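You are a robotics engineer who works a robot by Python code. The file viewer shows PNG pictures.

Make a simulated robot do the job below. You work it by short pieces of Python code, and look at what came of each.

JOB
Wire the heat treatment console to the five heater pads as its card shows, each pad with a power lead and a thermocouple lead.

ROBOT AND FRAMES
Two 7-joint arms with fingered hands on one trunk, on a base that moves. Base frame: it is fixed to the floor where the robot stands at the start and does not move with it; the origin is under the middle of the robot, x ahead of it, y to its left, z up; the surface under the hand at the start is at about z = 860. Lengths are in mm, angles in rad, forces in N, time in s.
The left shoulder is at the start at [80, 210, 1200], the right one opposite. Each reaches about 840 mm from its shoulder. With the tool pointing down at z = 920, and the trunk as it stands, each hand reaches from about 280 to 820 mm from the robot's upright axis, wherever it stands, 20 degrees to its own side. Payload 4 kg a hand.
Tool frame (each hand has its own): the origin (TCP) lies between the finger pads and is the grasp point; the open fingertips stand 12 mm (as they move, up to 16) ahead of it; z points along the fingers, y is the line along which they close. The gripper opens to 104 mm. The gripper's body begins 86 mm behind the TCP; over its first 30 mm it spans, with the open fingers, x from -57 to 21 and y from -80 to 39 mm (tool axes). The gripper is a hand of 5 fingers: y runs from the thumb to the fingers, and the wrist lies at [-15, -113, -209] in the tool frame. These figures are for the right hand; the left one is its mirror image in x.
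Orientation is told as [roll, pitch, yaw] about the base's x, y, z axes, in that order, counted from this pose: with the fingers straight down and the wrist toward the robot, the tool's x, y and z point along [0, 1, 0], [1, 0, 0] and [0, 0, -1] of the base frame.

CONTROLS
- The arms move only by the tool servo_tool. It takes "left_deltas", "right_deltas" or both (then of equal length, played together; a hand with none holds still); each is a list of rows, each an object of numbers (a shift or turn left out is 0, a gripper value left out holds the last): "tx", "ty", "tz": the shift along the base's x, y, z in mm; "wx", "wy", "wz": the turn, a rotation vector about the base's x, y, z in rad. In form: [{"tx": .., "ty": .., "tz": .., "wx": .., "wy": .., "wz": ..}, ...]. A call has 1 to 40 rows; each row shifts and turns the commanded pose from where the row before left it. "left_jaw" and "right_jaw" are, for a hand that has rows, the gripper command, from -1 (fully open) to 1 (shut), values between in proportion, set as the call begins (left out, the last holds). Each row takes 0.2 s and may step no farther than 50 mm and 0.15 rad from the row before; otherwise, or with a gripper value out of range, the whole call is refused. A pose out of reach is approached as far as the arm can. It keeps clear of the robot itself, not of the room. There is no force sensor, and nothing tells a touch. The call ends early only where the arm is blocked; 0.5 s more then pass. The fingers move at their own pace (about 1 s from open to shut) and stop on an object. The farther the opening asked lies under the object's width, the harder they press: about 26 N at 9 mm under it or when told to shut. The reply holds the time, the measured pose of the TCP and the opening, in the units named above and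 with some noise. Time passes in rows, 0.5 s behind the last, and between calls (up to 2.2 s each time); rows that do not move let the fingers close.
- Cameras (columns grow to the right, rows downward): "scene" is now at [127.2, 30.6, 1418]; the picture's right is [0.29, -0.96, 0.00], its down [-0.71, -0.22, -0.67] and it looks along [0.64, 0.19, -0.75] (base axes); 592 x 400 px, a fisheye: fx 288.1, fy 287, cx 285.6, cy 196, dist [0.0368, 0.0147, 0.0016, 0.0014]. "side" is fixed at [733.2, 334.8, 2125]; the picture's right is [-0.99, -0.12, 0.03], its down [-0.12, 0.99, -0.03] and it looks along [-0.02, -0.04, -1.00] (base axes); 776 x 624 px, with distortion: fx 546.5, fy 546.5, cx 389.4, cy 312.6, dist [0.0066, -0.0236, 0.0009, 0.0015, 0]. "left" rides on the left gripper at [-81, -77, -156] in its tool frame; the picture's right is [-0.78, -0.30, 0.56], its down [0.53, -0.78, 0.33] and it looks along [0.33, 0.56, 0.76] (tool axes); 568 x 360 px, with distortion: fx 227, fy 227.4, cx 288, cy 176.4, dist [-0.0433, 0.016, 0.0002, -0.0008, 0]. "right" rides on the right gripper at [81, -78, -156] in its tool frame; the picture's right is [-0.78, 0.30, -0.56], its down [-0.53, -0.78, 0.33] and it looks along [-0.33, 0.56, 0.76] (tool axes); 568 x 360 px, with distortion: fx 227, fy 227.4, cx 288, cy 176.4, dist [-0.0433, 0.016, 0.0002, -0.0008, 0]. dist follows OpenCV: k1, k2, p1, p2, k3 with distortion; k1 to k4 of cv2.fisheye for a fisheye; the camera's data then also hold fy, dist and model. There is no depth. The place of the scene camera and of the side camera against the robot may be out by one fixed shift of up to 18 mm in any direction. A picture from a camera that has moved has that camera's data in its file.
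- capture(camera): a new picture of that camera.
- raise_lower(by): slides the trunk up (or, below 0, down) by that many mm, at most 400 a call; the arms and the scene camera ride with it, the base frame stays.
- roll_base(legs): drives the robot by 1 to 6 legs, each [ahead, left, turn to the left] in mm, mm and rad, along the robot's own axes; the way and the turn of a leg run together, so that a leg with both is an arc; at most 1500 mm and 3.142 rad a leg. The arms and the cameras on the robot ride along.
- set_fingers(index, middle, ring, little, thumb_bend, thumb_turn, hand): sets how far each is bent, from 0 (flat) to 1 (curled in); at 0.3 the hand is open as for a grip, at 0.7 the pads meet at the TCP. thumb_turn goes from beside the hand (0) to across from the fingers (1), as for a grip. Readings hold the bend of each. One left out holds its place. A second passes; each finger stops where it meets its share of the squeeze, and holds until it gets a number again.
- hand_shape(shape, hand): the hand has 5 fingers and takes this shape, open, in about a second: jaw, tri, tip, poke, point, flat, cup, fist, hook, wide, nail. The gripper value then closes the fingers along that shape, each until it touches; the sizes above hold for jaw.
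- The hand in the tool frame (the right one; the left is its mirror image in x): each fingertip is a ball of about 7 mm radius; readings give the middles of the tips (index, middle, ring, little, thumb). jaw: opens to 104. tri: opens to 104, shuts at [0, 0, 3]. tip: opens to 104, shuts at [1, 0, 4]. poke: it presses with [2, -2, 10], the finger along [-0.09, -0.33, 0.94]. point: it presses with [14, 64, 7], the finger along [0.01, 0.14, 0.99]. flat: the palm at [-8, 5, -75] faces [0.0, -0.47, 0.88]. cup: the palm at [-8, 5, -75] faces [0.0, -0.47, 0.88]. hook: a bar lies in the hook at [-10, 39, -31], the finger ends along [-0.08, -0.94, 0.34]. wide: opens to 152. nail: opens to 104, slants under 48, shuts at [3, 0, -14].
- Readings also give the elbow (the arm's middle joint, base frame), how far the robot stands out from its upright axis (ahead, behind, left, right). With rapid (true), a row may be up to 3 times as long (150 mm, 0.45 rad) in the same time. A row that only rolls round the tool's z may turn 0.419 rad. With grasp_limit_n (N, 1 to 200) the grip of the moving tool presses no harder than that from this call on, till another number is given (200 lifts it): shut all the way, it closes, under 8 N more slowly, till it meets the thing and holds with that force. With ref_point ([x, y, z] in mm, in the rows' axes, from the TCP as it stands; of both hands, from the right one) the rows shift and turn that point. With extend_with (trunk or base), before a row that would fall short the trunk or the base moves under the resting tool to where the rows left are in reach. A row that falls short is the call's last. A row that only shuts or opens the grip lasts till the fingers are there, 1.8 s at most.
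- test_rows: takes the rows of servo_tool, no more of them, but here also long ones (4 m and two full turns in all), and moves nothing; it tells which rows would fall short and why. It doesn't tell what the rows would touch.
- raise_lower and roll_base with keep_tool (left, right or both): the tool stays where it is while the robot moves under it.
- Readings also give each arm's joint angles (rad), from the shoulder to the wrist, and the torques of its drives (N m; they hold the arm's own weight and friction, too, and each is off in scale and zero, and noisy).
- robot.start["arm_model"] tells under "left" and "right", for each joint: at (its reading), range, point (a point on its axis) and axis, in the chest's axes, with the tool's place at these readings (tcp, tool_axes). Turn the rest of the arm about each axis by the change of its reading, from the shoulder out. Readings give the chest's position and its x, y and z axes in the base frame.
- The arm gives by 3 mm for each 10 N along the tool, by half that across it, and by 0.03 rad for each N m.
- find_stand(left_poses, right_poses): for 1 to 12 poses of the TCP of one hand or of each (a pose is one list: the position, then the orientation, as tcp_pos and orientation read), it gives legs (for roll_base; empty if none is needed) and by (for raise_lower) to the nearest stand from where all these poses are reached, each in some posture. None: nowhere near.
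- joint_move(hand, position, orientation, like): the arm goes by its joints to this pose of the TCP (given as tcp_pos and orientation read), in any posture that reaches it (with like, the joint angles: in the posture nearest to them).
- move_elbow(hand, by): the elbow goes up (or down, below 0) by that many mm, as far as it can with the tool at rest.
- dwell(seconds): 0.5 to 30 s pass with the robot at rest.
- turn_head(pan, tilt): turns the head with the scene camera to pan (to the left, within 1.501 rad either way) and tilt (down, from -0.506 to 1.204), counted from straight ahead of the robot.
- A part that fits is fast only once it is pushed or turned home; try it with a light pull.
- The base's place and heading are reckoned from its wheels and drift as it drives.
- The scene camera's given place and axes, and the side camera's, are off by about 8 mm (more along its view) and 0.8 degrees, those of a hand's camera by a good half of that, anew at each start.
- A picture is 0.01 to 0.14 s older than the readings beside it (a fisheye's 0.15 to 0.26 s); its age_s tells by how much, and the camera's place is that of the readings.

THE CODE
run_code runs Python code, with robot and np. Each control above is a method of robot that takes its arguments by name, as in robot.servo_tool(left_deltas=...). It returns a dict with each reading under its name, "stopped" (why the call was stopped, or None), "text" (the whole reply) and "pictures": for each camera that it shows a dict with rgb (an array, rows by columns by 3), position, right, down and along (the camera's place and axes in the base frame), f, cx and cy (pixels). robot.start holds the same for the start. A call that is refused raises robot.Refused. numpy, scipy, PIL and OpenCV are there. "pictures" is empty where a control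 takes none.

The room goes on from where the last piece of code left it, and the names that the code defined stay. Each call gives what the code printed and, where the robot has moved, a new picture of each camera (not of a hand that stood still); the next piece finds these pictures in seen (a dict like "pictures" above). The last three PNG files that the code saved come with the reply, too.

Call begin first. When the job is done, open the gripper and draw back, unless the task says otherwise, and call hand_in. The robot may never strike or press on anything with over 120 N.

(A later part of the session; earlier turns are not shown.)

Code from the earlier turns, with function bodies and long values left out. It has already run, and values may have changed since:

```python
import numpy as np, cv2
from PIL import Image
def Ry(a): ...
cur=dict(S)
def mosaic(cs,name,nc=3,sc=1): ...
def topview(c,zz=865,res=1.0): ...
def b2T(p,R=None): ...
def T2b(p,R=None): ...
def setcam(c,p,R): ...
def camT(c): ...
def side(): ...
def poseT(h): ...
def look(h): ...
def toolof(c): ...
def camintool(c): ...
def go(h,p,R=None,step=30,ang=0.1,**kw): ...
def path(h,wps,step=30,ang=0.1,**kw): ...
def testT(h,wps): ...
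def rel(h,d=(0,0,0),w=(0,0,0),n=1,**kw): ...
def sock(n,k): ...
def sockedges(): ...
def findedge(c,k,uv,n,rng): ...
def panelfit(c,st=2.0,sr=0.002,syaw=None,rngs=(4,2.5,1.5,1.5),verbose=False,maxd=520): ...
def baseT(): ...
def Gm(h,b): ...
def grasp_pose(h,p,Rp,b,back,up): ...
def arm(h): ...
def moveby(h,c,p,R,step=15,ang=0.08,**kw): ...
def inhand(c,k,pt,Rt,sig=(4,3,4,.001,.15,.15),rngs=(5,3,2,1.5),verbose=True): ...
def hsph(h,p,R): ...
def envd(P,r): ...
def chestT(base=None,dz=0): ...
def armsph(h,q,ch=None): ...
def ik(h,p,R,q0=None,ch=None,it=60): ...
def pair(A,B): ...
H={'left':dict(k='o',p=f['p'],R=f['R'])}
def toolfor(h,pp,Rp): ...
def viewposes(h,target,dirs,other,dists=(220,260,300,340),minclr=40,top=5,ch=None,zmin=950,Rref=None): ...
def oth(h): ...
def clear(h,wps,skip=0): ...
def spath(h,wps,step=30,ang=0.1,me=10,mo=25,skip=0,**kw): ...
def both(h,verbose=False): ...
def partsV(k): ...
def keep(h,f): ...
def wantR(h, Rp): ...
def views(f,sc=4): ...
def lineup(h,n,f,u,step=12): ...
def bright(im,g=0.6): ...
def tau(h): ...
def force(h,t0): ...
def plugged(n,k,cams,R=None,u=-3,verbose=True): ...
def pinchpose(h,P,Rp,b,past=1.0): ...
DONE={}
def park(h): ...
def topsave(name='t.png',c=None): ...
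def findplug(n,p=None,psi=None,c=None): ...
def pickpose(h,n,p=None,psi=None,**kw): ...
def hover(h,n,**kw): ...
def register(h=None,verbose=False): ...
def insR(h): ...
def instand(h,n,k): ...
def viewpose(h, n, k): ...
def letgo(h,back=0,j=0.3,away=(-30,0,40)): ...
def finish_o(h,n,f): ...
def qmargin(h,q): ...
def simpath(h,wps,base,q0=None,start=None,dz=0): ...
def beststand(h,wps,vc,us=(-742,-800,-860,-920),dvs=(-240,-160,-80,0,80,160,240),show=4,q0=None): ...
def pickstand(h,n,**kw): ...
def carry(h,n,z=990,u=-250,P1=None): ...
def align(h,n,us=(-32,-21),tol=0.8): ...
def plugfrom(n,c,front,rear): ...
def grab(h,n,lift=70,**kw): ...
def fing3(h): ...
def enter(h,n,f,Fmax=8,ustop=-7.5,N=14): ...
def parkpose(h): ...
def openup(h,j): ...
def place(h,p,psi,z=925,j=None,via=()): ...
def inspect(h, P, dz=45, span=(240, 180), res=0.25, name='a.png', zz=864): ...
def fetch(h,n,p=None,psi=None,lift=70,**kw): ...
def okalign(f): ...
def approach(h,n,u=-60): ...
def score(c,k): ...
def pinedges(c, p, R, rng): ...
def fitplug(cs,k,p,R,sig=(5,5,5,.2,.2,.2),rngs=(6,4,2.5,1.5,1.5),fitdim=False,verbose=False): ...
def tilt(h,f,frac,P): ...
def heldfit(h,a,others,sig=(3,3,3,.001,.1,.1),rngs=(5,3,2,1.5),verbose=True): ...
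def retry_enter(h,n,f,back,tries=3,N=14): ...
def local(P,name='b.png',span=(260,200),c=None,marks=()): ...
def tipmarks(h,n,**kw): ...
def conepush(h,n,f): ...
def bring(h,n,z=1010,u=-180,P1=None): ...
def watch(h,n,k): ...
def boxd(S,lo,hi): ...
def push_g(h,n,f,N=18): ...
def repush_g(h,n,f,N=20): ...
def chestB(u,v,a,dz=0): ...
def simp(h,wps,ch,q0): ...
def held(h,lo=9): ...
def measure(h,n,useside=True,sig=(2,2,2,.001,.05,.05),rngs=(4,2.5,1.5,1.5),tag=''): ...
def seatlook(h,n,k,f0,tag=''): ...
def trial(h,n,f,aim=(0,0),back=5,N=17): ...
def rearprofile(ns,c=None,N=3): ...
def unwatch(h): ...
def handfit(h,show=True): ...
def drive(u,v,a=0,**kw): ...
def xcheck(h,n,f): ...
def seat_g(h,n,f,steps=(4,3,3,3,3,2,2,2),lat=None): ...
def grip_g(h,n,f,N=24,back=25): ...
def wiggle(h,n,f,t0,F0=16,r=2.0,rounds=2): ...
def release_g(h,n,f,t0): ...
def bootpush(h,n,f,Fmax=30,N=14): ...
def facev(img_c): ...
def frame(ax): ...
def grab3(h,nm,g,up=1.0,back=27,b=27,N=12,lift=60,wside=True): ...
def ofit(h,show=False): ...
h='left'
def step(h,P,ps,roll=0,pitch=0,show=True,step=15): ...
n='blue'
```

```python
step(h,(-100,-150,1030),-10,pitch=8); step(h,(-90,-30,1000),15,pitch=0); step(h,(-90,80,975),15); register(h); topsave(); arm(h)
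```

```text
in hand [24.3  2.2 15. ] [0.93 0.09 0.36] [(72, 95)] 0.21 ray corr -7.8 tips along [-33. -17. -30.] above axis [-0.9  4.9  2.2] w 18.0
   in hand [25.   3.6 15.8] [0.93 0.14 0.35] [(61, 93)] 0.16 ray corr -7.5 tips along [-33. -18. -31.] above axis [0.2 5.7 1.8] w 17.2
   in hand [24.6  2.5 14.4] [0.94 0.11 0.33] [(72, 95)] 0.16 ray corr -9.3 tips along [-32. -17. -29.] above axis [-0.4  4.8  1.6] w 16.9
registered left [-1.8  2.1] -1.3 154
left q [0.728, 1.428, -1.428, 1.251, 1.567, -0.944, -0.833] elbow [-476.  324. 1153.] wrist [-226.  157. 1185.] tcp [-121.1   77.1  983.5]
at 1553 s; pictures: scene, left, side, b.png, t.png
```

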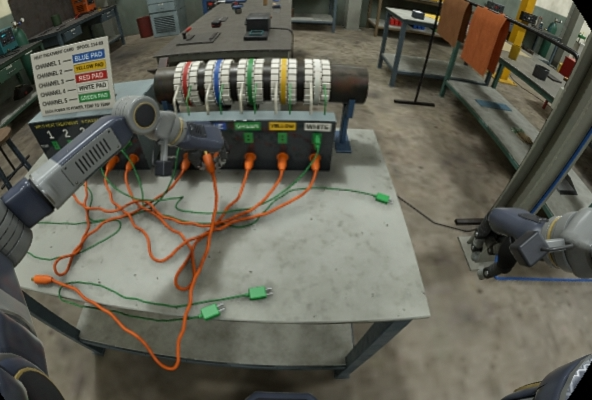

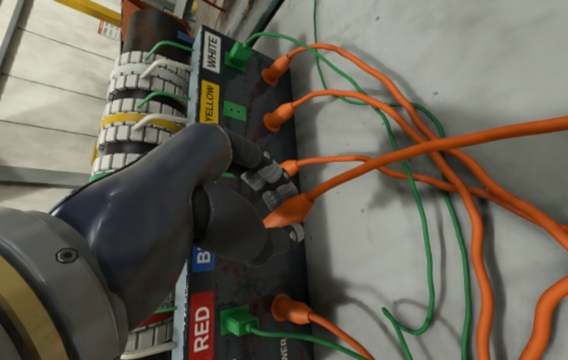

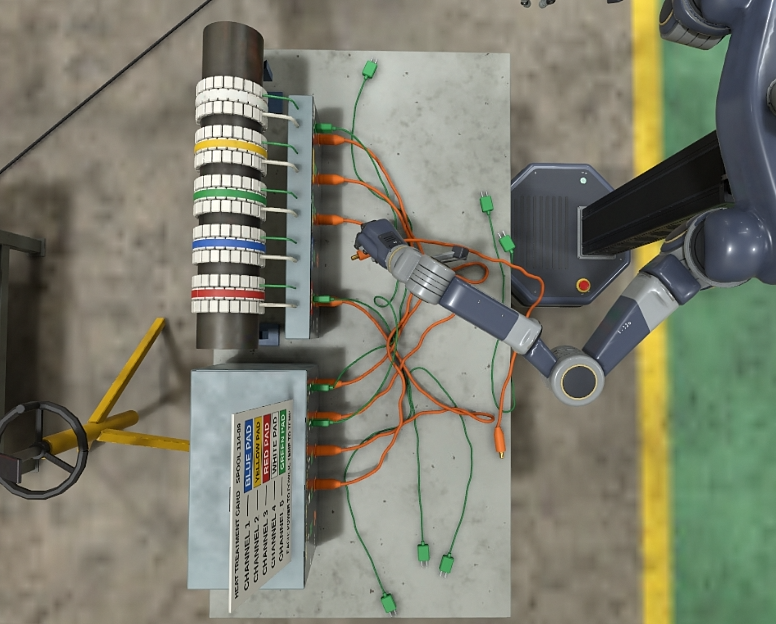

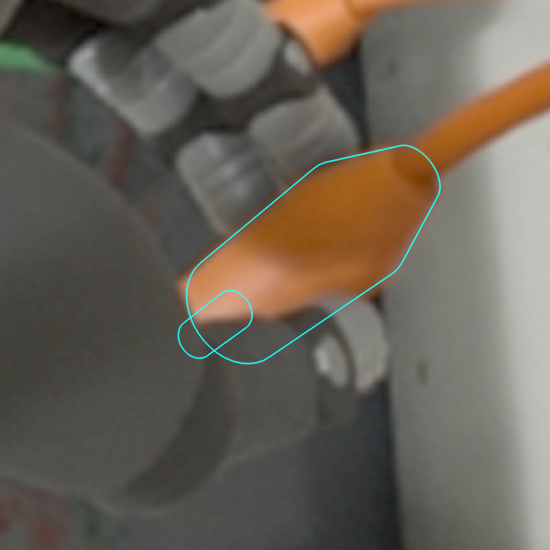

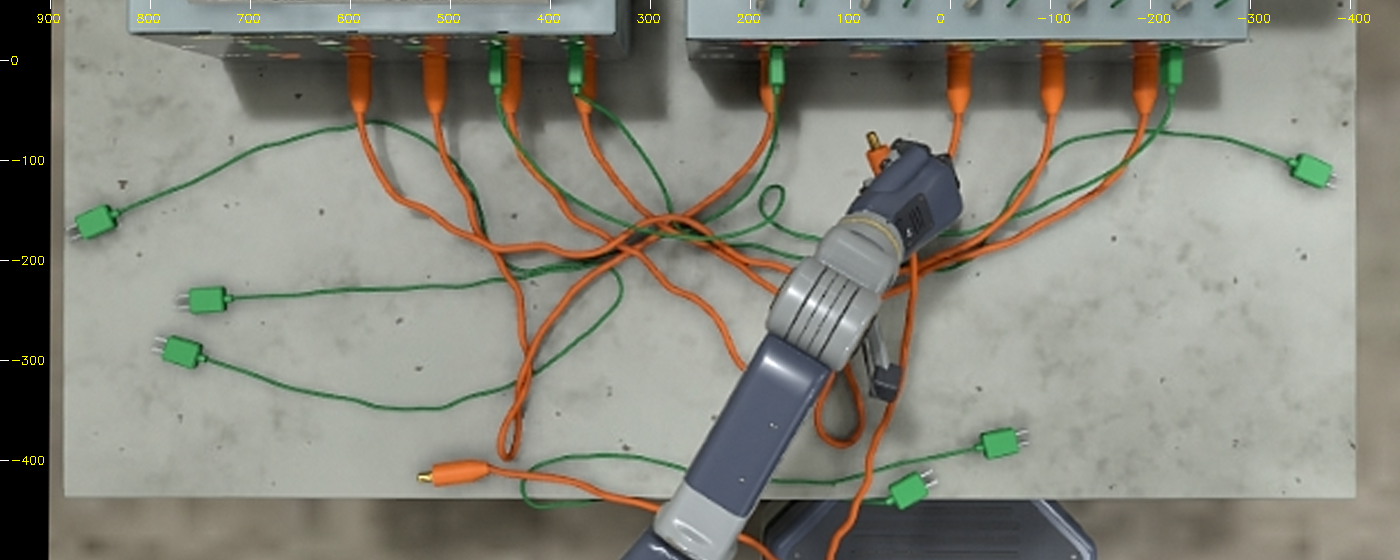

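```python
step(h,(-60,90,935),3)
drive(-742,-85,keep_tool=h); register('right'); held(h)
watch('right',n,'o'); register('right')
spath(h,[toolfor(h,sock(n,'o')+[-45,0,0],np.eye(3))],15,0.06)
f=align(h,n,us=(-32,-21),tol=0.8); fing3(h)
S=hsph(h,*toolof(f['cams'][0])); print('hand to panel',(-S[0][:,0]-S[1]).round())
```

```text
in hand [24.2  1.5 13.9] [0.94 0.07 0.34] [(70, 95)] 0.16 ray corr -10.7 tips along [-32. -17. -28.] above axis [-1.1  4.2  1.3] w 16.9
base [-740.  -77.] -0.01 
registered left [ 1.3 -0.3] -0.7 140
registered right [0.4 1.2] 4.3 109
 face [-45.9   5.1   8.4] tip [-31.2   7.2  10.7] ang [-0.  -9.   8.3] in hand [29.2 -2.9 11.5] [ 0.979 -0.072  0.191] tcp [-77.   89.9 918.9] [(62, 107), (34, 91), (11, 44)] 0.14 w 16.4
 face [-30.3  -0.1   0.3] tip [-15.3  -0.4   0.5] ang [-0.  -0.7 -1.1] in hand [29.3 -2.7 10.5] [ 0.983 -0.053  0.174] tcp [-61.2  89.4 914.9] [(62, 108), (36, 94), (0, 44)] 0.13 w 16.9
 face [-21.1   0.6   0.2] tip [-6.1  0.6  0.3] ang [-0.  -0.3  0.2] in hand [29.6 -2.9 10.7] [ 0.983 -0.058  0.173] tcp [-52.3  89.4 915.1] [(60, 107), (37, 96), (0, 44)] 0.11 w 16.9
   tri 16.9 [-8.1, 15.2, 4.0] [8.7, 14.4, 4.2] [-1.2, -17.0, 2.3]
hand to panel [ 44.  42.  56.  38.  58.  41.  64.  44.  24.  10.  23.  10.  15.  43.  42.  44.  15.  17.  22.  24.  15. 129. 106.]
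at 1564 s; pictures: scene, right, left, side, b.png, a.png
```

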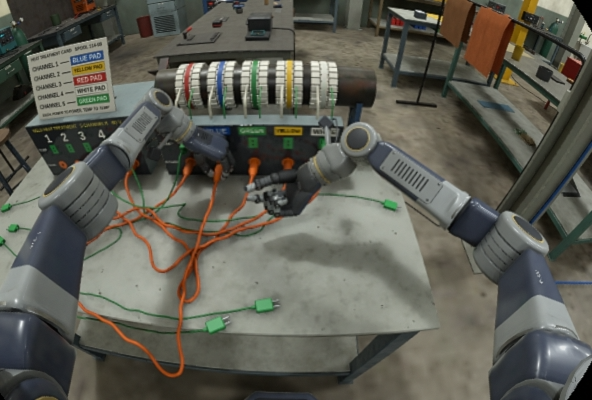

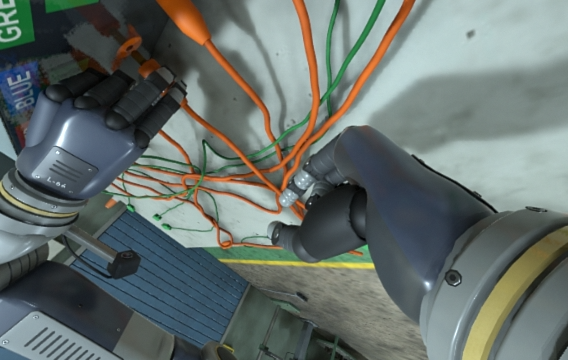

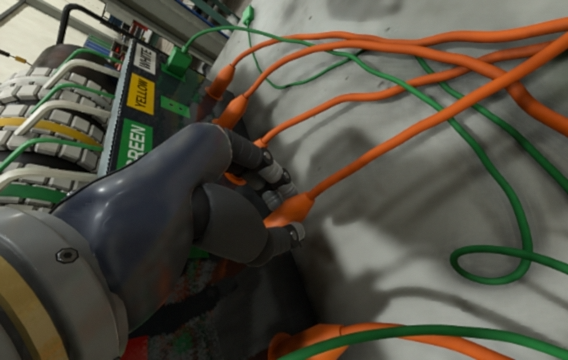

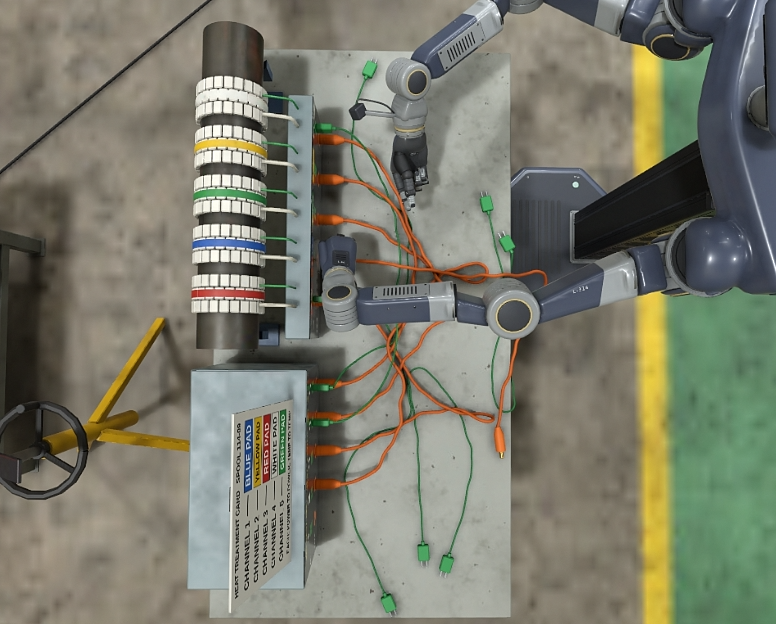

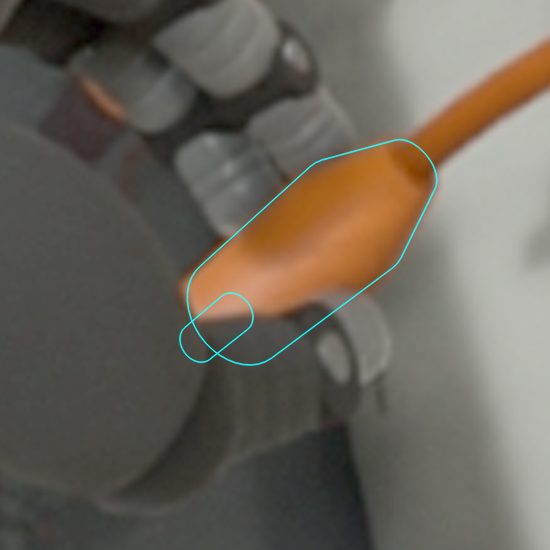

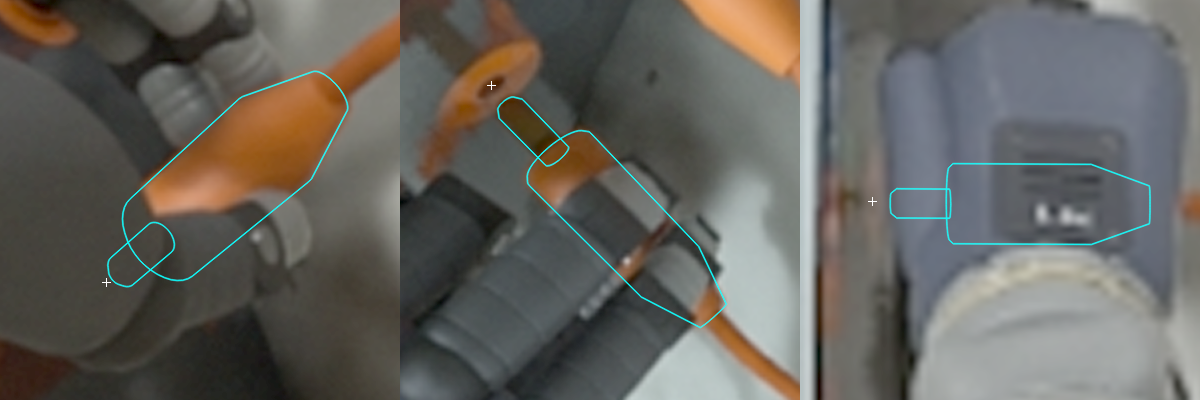

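```python
def leanback(h,ang):
    a=look(h); tp,tR=toolof(a); T=np.array(cur[h+'_fingertips'])[[0,1,4]]; m=tR@((T[0]+T[1])/4+T[2]/2); Q=Ry(-ang)
    rel(h,m-Q@m,[0,-ang,0],n=4)
def meas2(h,n,t0):
    f=measure(h,n,sig=(3,1.5,1.5,.001,.08,.05)); keep(h,f); F=force(h,t0); S=hsph(h,*toolof(f['cams'][0])); print('  F',F.round(1),'hand gap %.0f'%(-S[0][:,0]-S[1]).min()); f['F']=F; return f
rel(h,[1,-0.4,0]); t0=tau(h)
rel(h,[6,0,0],n=3); f=meas2(h,n,t0)
rel(h,[3,0,0],n=3); f=meas2(h,n,t0)
if f['e'][0]>-13:
    leanback(h,0.09); f=meas2(h,n,t0); rel(h,[3,0,0],n=3); f=meas2(h,n,t0)
mosaic([bright(i) for i in views(f)],'a.png',3)
```

```text
face [-16.7  -1.3   1.3] tip [-1.7 -1.7  1.4] ang [-0.  -0.2 -1.8] in hand [29.  -2.5  9.7] [ 0.984 -0.025  0.176] tcp [-47.   88.  915.4] [(62, 108), (38, 98), (0, 44)] 0.12 w 17.2
  F [-0.6  0.5  0.6] hand gap 4
 face [-16.5  -0.3   0.7] tip [-1.5 -0.7  0.7] ang [-0.  -0.3 -1.7] in hand [29.4 -2.2 10.3] [ 0.984 -0.025  0.176] tcp [-47.3  89.2 915.2] [(60, 107), (38, 98), (0, 44)] 0.07 w 17.3
  F [-0.4  0.8  0. ] hand gap 5
at 1567 s; pictures: scene, left, side, a.png
```

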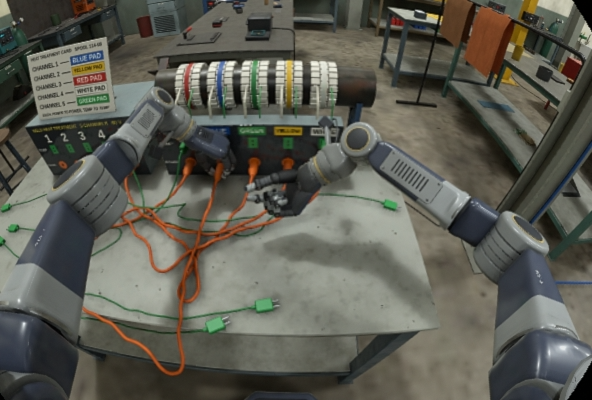

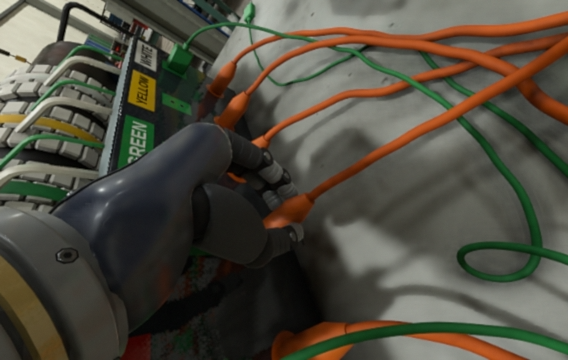

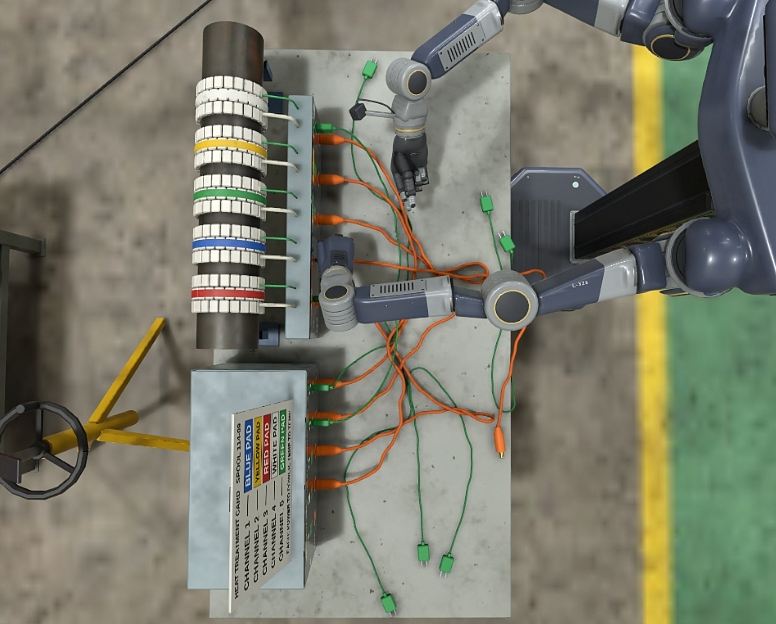

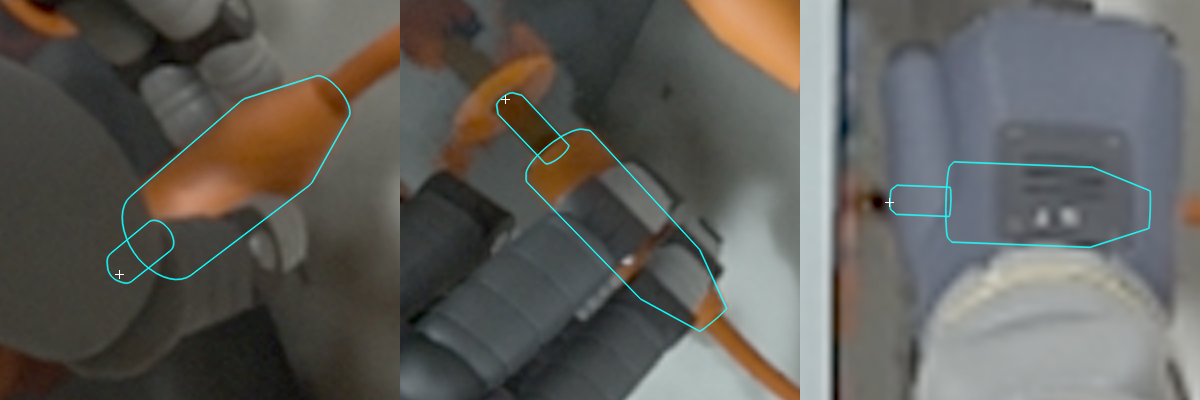

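```python
print(cur['text'][:900]); print(cur['stopped']); print((tau(h)-t0).round(2))
A=armsph(h,cur[h+'_joint angles']); print(envd(A[0],A[1]).round())
S=hsph(h,*toolof(f['cams'][0])); s=sock('red','g'); print(boxd(S,s+[-44,-7,-13],s+[0,7,13]).round())
b=look('right'); Image.fromarray(bright(b['rgb'][:220,:260],0.6)).resize((1040,880),Image.BICUBIC).save('a.png')
```

```text
clock: 1566.6
left_tcp_pos: [821.8, 131.2, 915.2]
left_orientation: [0.18, 0.003, -1.608]
left_gripper_width: 17.3
left_shape: tri
left_bend: [0.64, 0.64, 1.0, 1.0, 0.62, 1.0]
left_fingertips: [[-8.1, 15.2, 4.0], [8.7, 14.4, 4.2], [24.9, -3.5, -66.3], [37.3, -4.1, -71.3], [0.1, -16.8, 3.0]]
left_joint angles: [0.157, 1.445, -1.223, 0.04, 1.89, -1.44, -1.885]
left_joint torques: [0.16, 18.41, 1.04, 2.2, 0.84, 0.08, -0.03]
left_elbow: [498.4, 224.0, 1151.8]
left hand out of reach, approached as far as the arm can: row 2 (row 2: joint 4 at its end (1 is at the shoulder); short by 3.0 mm and 0.0 rad)
right_tcp_pos: [674.3, 21.5, 992.4]
right_orientation: [1.283, 1.44, -0.075]
right_gripper_width: 15.2
right_shape: tip
right_bend: [0.64, 0.93, 0.95, 0.96, 0.65, 1.0]
right_fingertips: [[0.8, 14.3, 4.4], [-9.2, -4.5, -46.9], [-25.3, -7.3, -56.3], [-36.4, -8.1, -61.7], [0.3, -15.1, 3.5]]
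right_j
None
[ 0.81 -0.21 -1.   -0.01 -0.04 -0.05 -0.05]
[ 41.  39.  53.  36.  55.  39.  61.  41.  22.   8.  20.   7.  13.  40.  40.  42.  12.  15.  28.  47.  38. 129. 107. 237. 245. 246. 201. 150. 100. 279. 251.]
[104.  72. 103. 102. 108. 107.  97.  95.  93.  92.  98.  93.  70.  56.  32.  20.  42.  28.  39.  68.  84. 100.  86.]
at 1567 s; pictures: a.png
```

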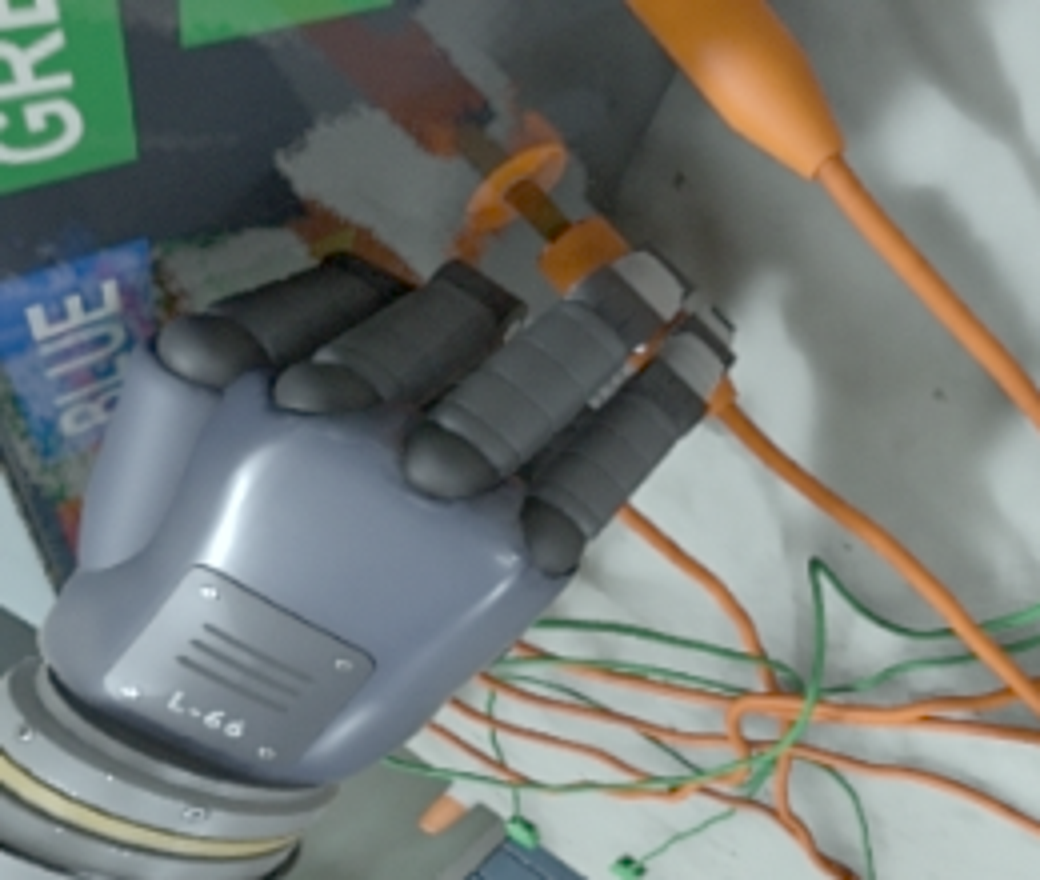

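```python
def tiltto(h,n,f,tipu,pitch,dz=0):
    keep(h,f); Rp=Ry(-np.radians(pitch))@wantR(h,f['R']); face=sock(n,'o')+[tipu,0,dz]-Rp[:,0]*15
    p,R=toolfor(h,face,Rp); moveby(h,f['cams'][0],p,R,6,0.04)
tiltto(h,n,f,-10,6)
b=baseT()[0]; drive(b[0]+20,b[1]+25,keep_tool=h); register('right'); arm(h)
f=measure(h,n,sig=(3,3,3,.001,.08,.05)); tiltto(h,n,f,-4,6); f=measure(h,n); keep(h,f)
for i in range(3):
    if np.hypot(*f['tip'][1:])<0.6: break
    rel(h,[0,-0.8*f['tip'][1],-0.8*f['tip'][2]]); f=measure(h,n); keep(h,f)
t0=tau(h)
rel(h,[2.5-f['tip'][0],0,0],n=3); f=meas2(h,n,t0); arm(h)
mosaic([bright(i) for i in views(f)],'a.png',3)
```

```text
base [-717.  -57.] -0.00 
registered left [-0.5 -1.8] -2.6 109
left q [0.464, 1.311, -1.311, 0.74, 1.819, -1.19, -1.567] elbow [-384.  297. 1118.] wrist [ -99.  202. 1118.] tcp [-56.8  88.4 910. ]
 face [-25.1   1.1  -2.4] tip [-10.1   1.4  -1.4] ang [-0.  -3.7  1.1] in hand [28.8 -3.1 11.1] [ 0.976 -0.042  0.214] tcp [-55.9  88.7 910. ] [(62, 107), (37, 95), (0, 44)] 0.14 w 18.5
 face [-19.1  -0.8  -2.8] tip [-4.2 -1.  -1.7] ang [-0.  -4.3 -0.8] in hand [27.7 -2.9 11.5] [ 0.969 -0.029  0.244] tcp [-49.1  87.5 909. ] [(63, 106), (38, 97), (0, 44)] 0.19 w 18.5
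 face [-19.   -0.2  -1.9] tip [-4.1 -0.4 -0.6] ang [-0.  -4.8 -0.6] in hand [28.2 -2.4 12.1] [ 0.972 -0.03   0.235] tcp [-49.7  88.7 910.4] [(63, 106), (39, 97), (0, 44)] 0.13 w 18.5
 face [-18.6   0.3  -0.4] tip [-3.6  0.2  0.9] ang [-0.  -5.1 -0.5] in hand [28.3 -2.6 11.7] [ 0.973 -0.032  0.23 ] tcp [-49.2  88.9 911.4] [(62, 106), (38, 97), (0, 44)] 0.15 w 18.5
 face [-19.3   0.4  -1.5] tip [-4.3  0.1 -0.2] ang [-0.  -5.  -1.3] in hand [28.7 -2.1 11.9] [ 0.973 -0.017  0.231] tcp [-50.4  89.5 910.4] [(61, 105), (39, 97), (0, 44)] 0.15 w 17.4
 face [-13.2   0.3  -1.3] tip [ 1.7 -0.2 -0.5] ang [-0.  -3.2 -2. ] in hand [28.3 -1.8 12.8] [ 0.966 -0.006  0.259] tcp [-44.1  89.8 911.7] [(61, 104), (37, 99), (0, 44)] 0.12 w 17.0
  F [0.5 0.4 2. ] hand gap 9
left q [0.44, 1.312, -1.286, 0.691, 1.817, -1.185, -1.63] elbow [-385.  289. 1116.] wrist [ -93.  203. 1117.] tcp [-44.3  89.2 911.4]
at 1574 s; pictures: scene, right, left, side, a.png
```

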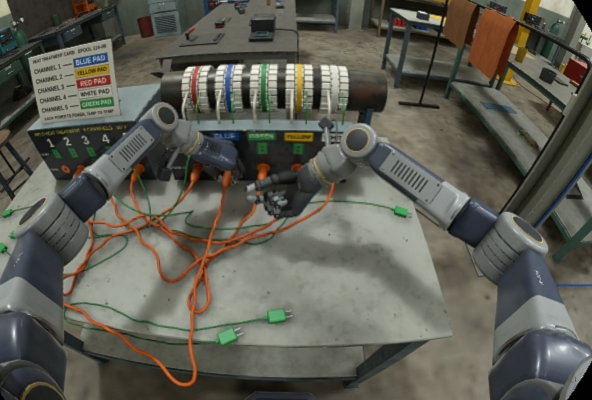

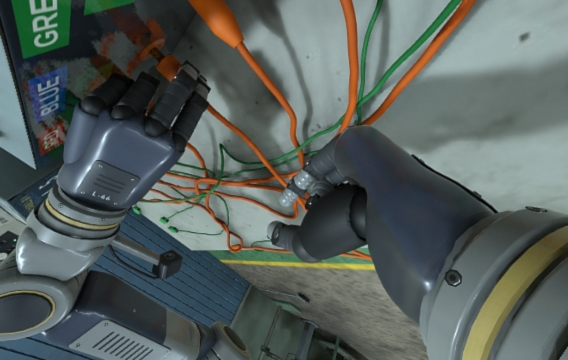

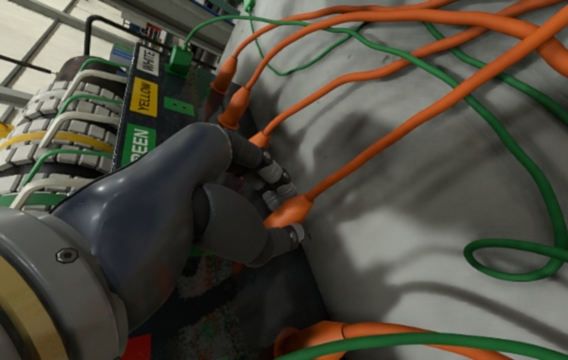

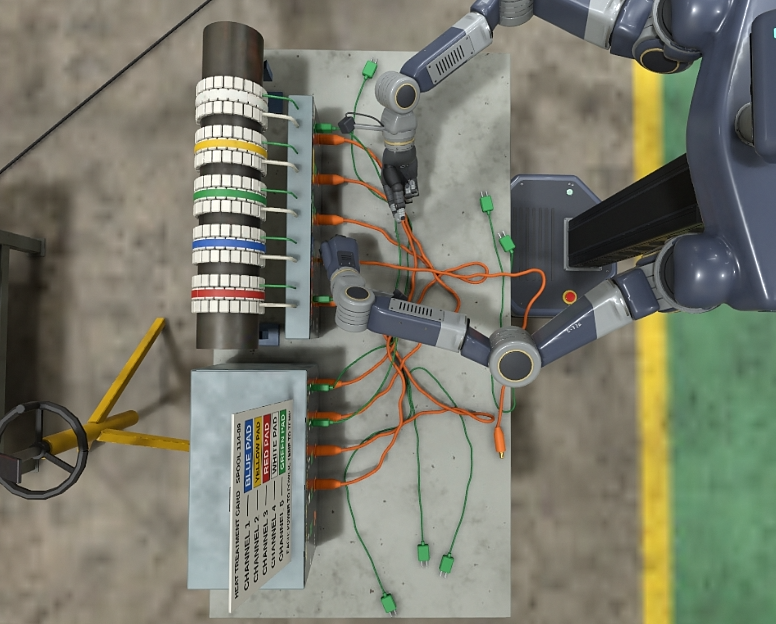

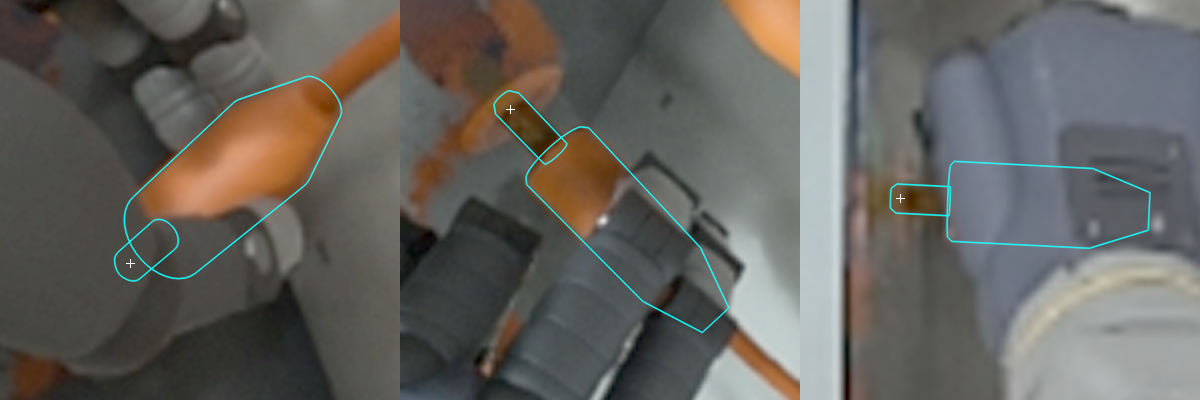

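```python
rel(h,[4,-0.5,1],n=3,grasp_limit_n=13); f=meas2(h,n,t0)
leanback(h,0.06); f=meas2(h,n,t0)
for i in range(3):
    if f['e'][0]>-7.8 or f['F'][0]>9: break
    rel(h,[3,0,0.5*max(0,f['R'][2,0])*30],n=3); f=meas2(h,n,t0)
mosaic([bright(i) for i in views(f)],'b.png',3)
if f['e'][0]>-9:
    letgo(h,max(0,f['F'][0]/2.5),away=(-40,0,42)); f=seatlook(h,n,'o',f,'let go')
    f=conepush(h,n,f)
    if f['e'][0]>-1.2: DONE[(n,'o')]=H[h]['n']
```

```text
face [-11.8  -0.5  -1.8] tip [ 3.1 -0.6 -1. ] ang [-0.  -3.1 -0.4] in hand [26.8 -1.9 12.8] [ 0.965 -0.036  0.26 ] tcp [-41.3  88.8 911.6] [(63, 105), (35, 100), (0, 44)] 0.14 w 15.7
  F [4.8 0.4 1.4] hand gap 6
 face [-11.5  -0.7  -1.4] tip [ 3.5 -0.7 -0.3] ang [-0.  -4.2  0. ] in hand [26.4 -2.  13.9] [ 0.955 -0.042  0.295] tcp [-41.2  88.5 911.5] [(60, 104), (37, 100), (0, 44)] 0.09 w 15.7
  F [4.7 0.2 1.7] hand gap 9
 face [-9.4 -0.2 -1.1] tip [ 5.6 -0.5 -0.5] ang [-0.  -2.2 -0.8] in hand [26.  -1.9 14.6] [ 0.943 -0.028  0.331] tcp [-39.   89.1 912.6] [(63, 103), (36, 100), (0, 44)] 0.09 w 16.2
  F [ 5.3 -0.   1.3] hand gap 7
 face [-8.  -0.4 -0.9] tip [ 7.  -0.8 -0.6] ang [-0.  -1.2 -1.3] in hand [25.3 -1.9 14.5] [ 0.937 -0.02   0.348] tcp [-36.9  88.9 913. ] [(63, 102), (31, 101), (0, 44)] 0.15 w 16.3
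  F [ 6.6 -0.5  2.4] hand gap 5
 face [-7.3 -0.7 -1.2] tip [ 7.7 -1.1 -1.1] ang [-0.  -0.4 -1.2] in hand [24.4 -1.8 14.7] [ 0.933 -0.023  0.358] tcp [-35.4  88.7 913.2] [(63, 102), (30, 101), (0, 44)] 0.19 w 16.8
  F [ 9.5 -0.5  0.8] hand gap 4
let go face [-6.9 -0.6 -0.1] axis [-1.1  2.5] tcp [-74.2  90.3 955.3] [(43, 82), (96, 101), (35, 44)] 0.09 w 37.0
 face [-6.  -0.7 -0. ] axis [-0.7  2.5] tcp [-55.   88.2 912.2] [(24, 78), (74, 102), (38, 44)] 0.11 w 9.6
  F [11.8 -0.1 -0.7]
 face [-5.  -0.6  0.1] axis [0.5 2.4] tcp [-52.9  87.1 913. ] [(24, 80), (67, 103), (38, 44)] 0.09 w 9.5
  F [18.6 -0.4 -1.2]
 face [-0.6 -0.5  0.3] axis [0.3 1.4] tcp [-48.9  87.5 914.1] [(23, 79), (65, 104), (40, 44)] 0.09 w 9.2
  F [18.  -0.5 -0.9]
 face [ 3.1 -0.4 -0.2] axis [ 0.8 -0.3] tcp [-48.1  87.5 914.4] [(20, 78), (73, 105), (44, 44)] 0.14 w 9.3
  F [23.5 -0.2 -1.6]
  pull -4.6 N
free face [-0.3 -0.2 -0. ] axis [-1.1  0.5] tcp [-81.4  90.4 952.8] [(44, 67), (83, 104), (39, 44)] 0.07 w 37.3
at 1598 s; pictures: scene, left, side, b.png, a.png
```

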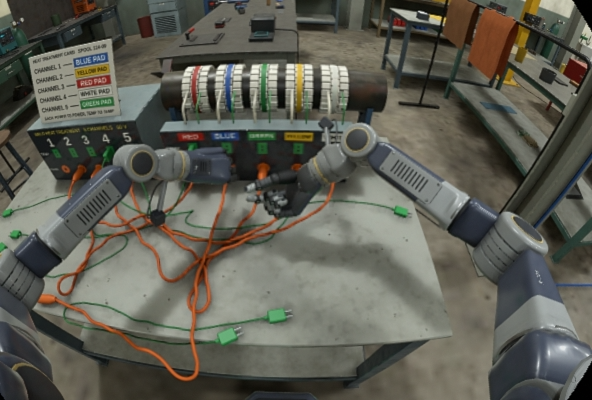

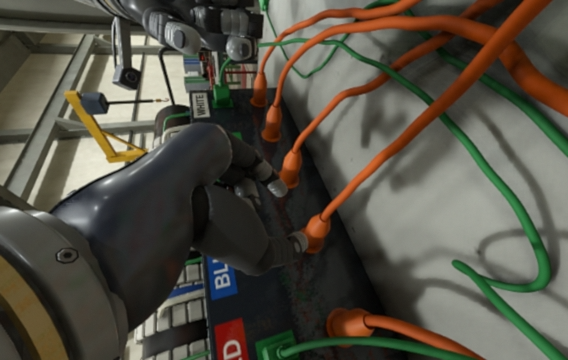

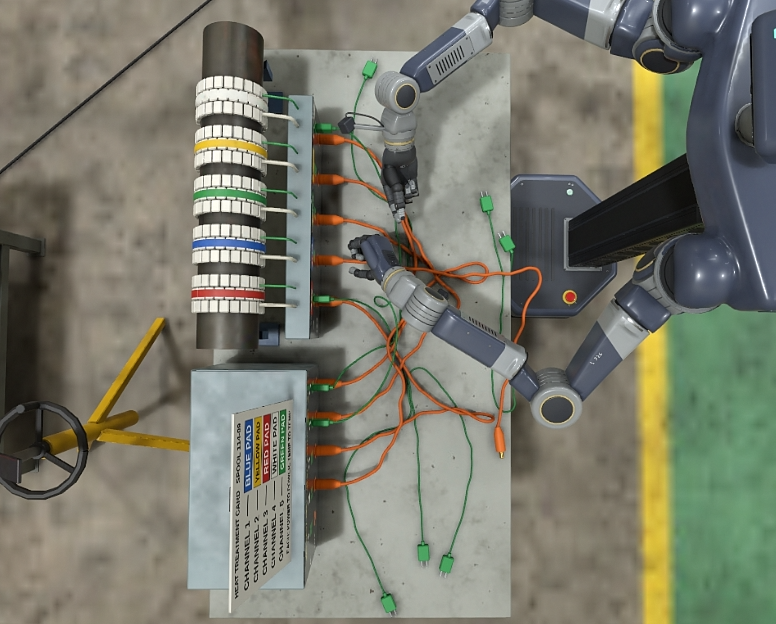

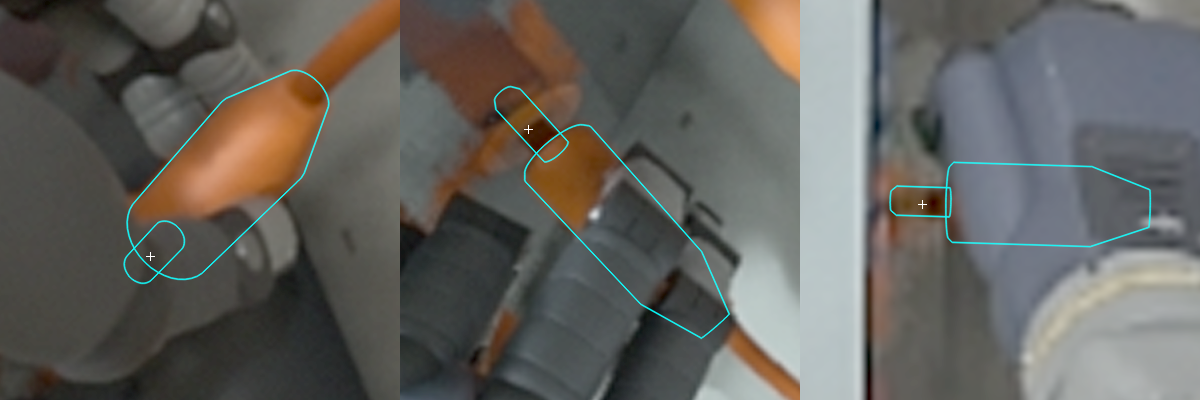

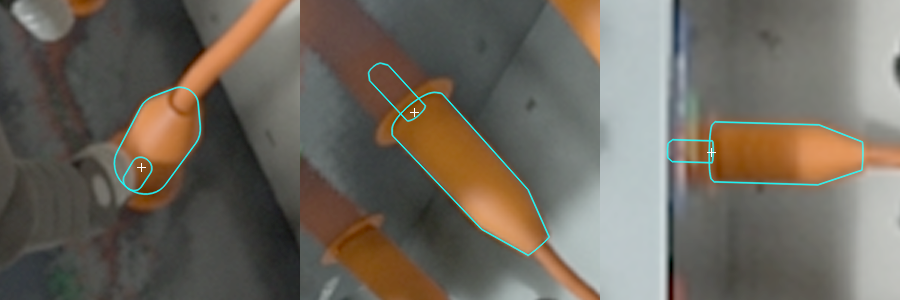

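```python
park('right'); park('left'); drive(-900,250); topsave(); c=side()
local((-420,200),span=(700,240),c=c)
```

```text
base [-902.  258.] -0.01
at 1610 s; pictures: scene, right, left, side, t.png, b.png
```

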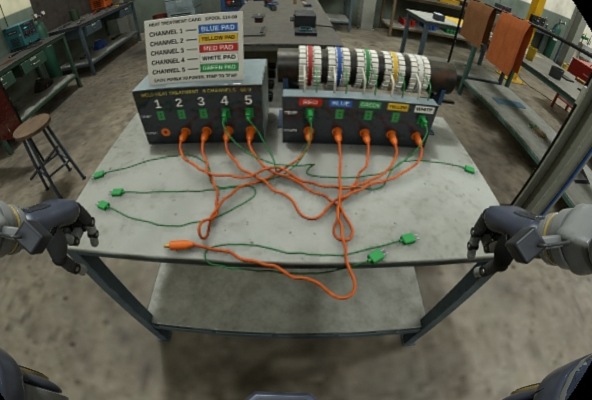

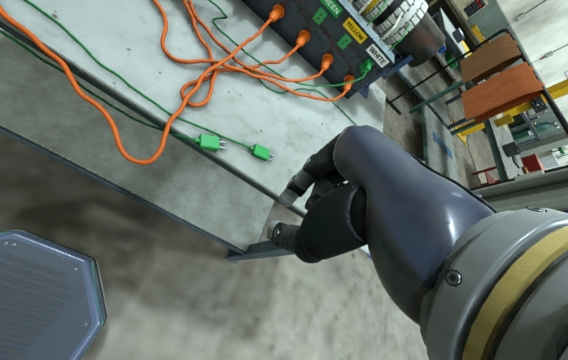

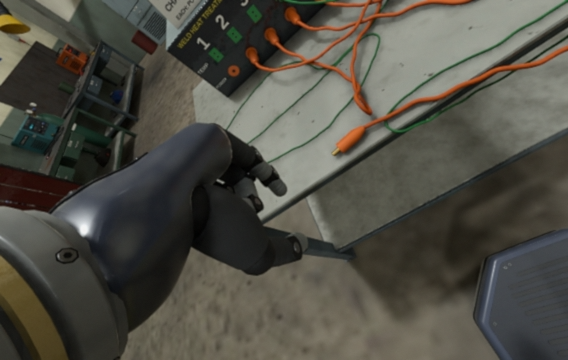

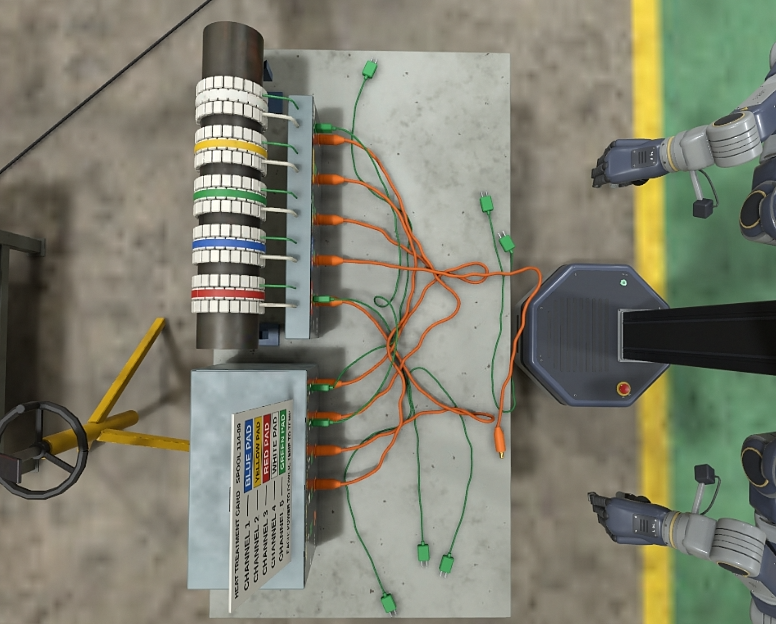

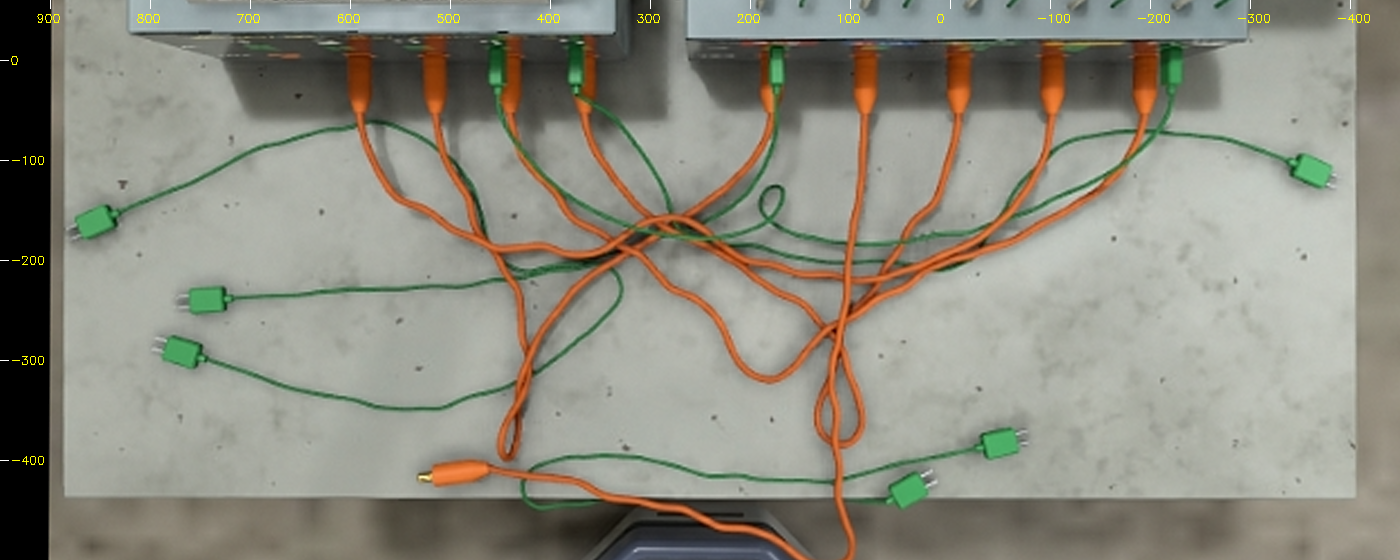

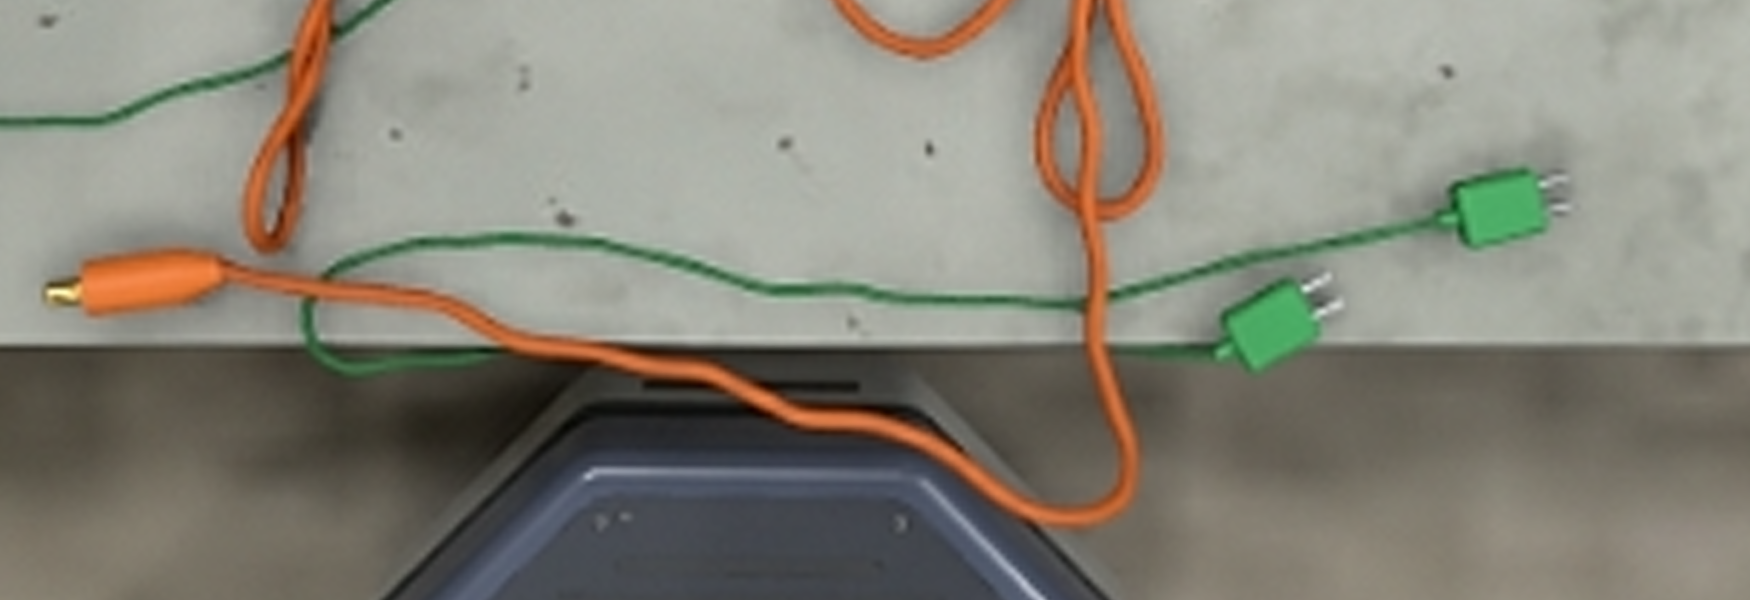

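```python
h='right'; nm='g3b'; findplug(nm,(-421,26),-60); findplug('g3a',(-379,-66),-77)
st=pickstand(h,nm); drive(*st)
hover(h,nm,jaw=0.3); fing3(h); grab(h,nm,lift=45,N=16,up=2.6); handfit(h)
```

```text
g3b at [-422.2   26.8  866.7] psi -61 [(32, 34)] 0.06
g3a at [-379.3  -66.1  866.7] psi -76 [(32, 34)] 0.10
  stand -920 81 margin 0.38 [-0.07  1.53 -2.19  1.61  0.62 -1.5   1.25]
  stand -860 81 margin 0.30 [-0.17  1.56 -2.25  1.76  0.69 -1.62  1.43]
base [-922.   83.] -0.01 
right q [0.009, 1.541, -2.026, 1.702, 0.6, -1.613, 1.127] elbow [-542. -156. 1203.] wrist [-600.  110. 1075.] tcp [-431.8   44.4  915.8]
   tip 35.8 [-0.1, 25.3, 4.3]  [0.1, -26.3, 3.4]
  own view [-420.8   27.1  866.7] -59.4 [(56, 74)] 0.20
  own view [-420.7   27.1  866.7] -61.4 [(65, 74)] 0.20
  tcp off [0.6 0.1 1.5] in hand [-12.2  -0.8  18. ]
   tip 14.0 [7.1, 18.3, 6.3]  [-1.5, -15.5, 2.0]
   tip 12.9 [0.7, 16.9, 4.8]  [0.0, -17.2, 3.3]
fit [(26, 73)] med 0.08 sd [2.568 1.491 0.858 0.031 0.019 0.035] shift [-2.024  1.019 -0.114 -0.064  0.014  0.08 ]
[-10.5   2.   16.8] [-0.69  0.07  0.72] tips in plug [array([-15.3,  16. ,   1.6]), array([-18.3, -18. ,   0.5])]
at 1622 s; pictures: scene, right, left, side, a.png, b.png
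```

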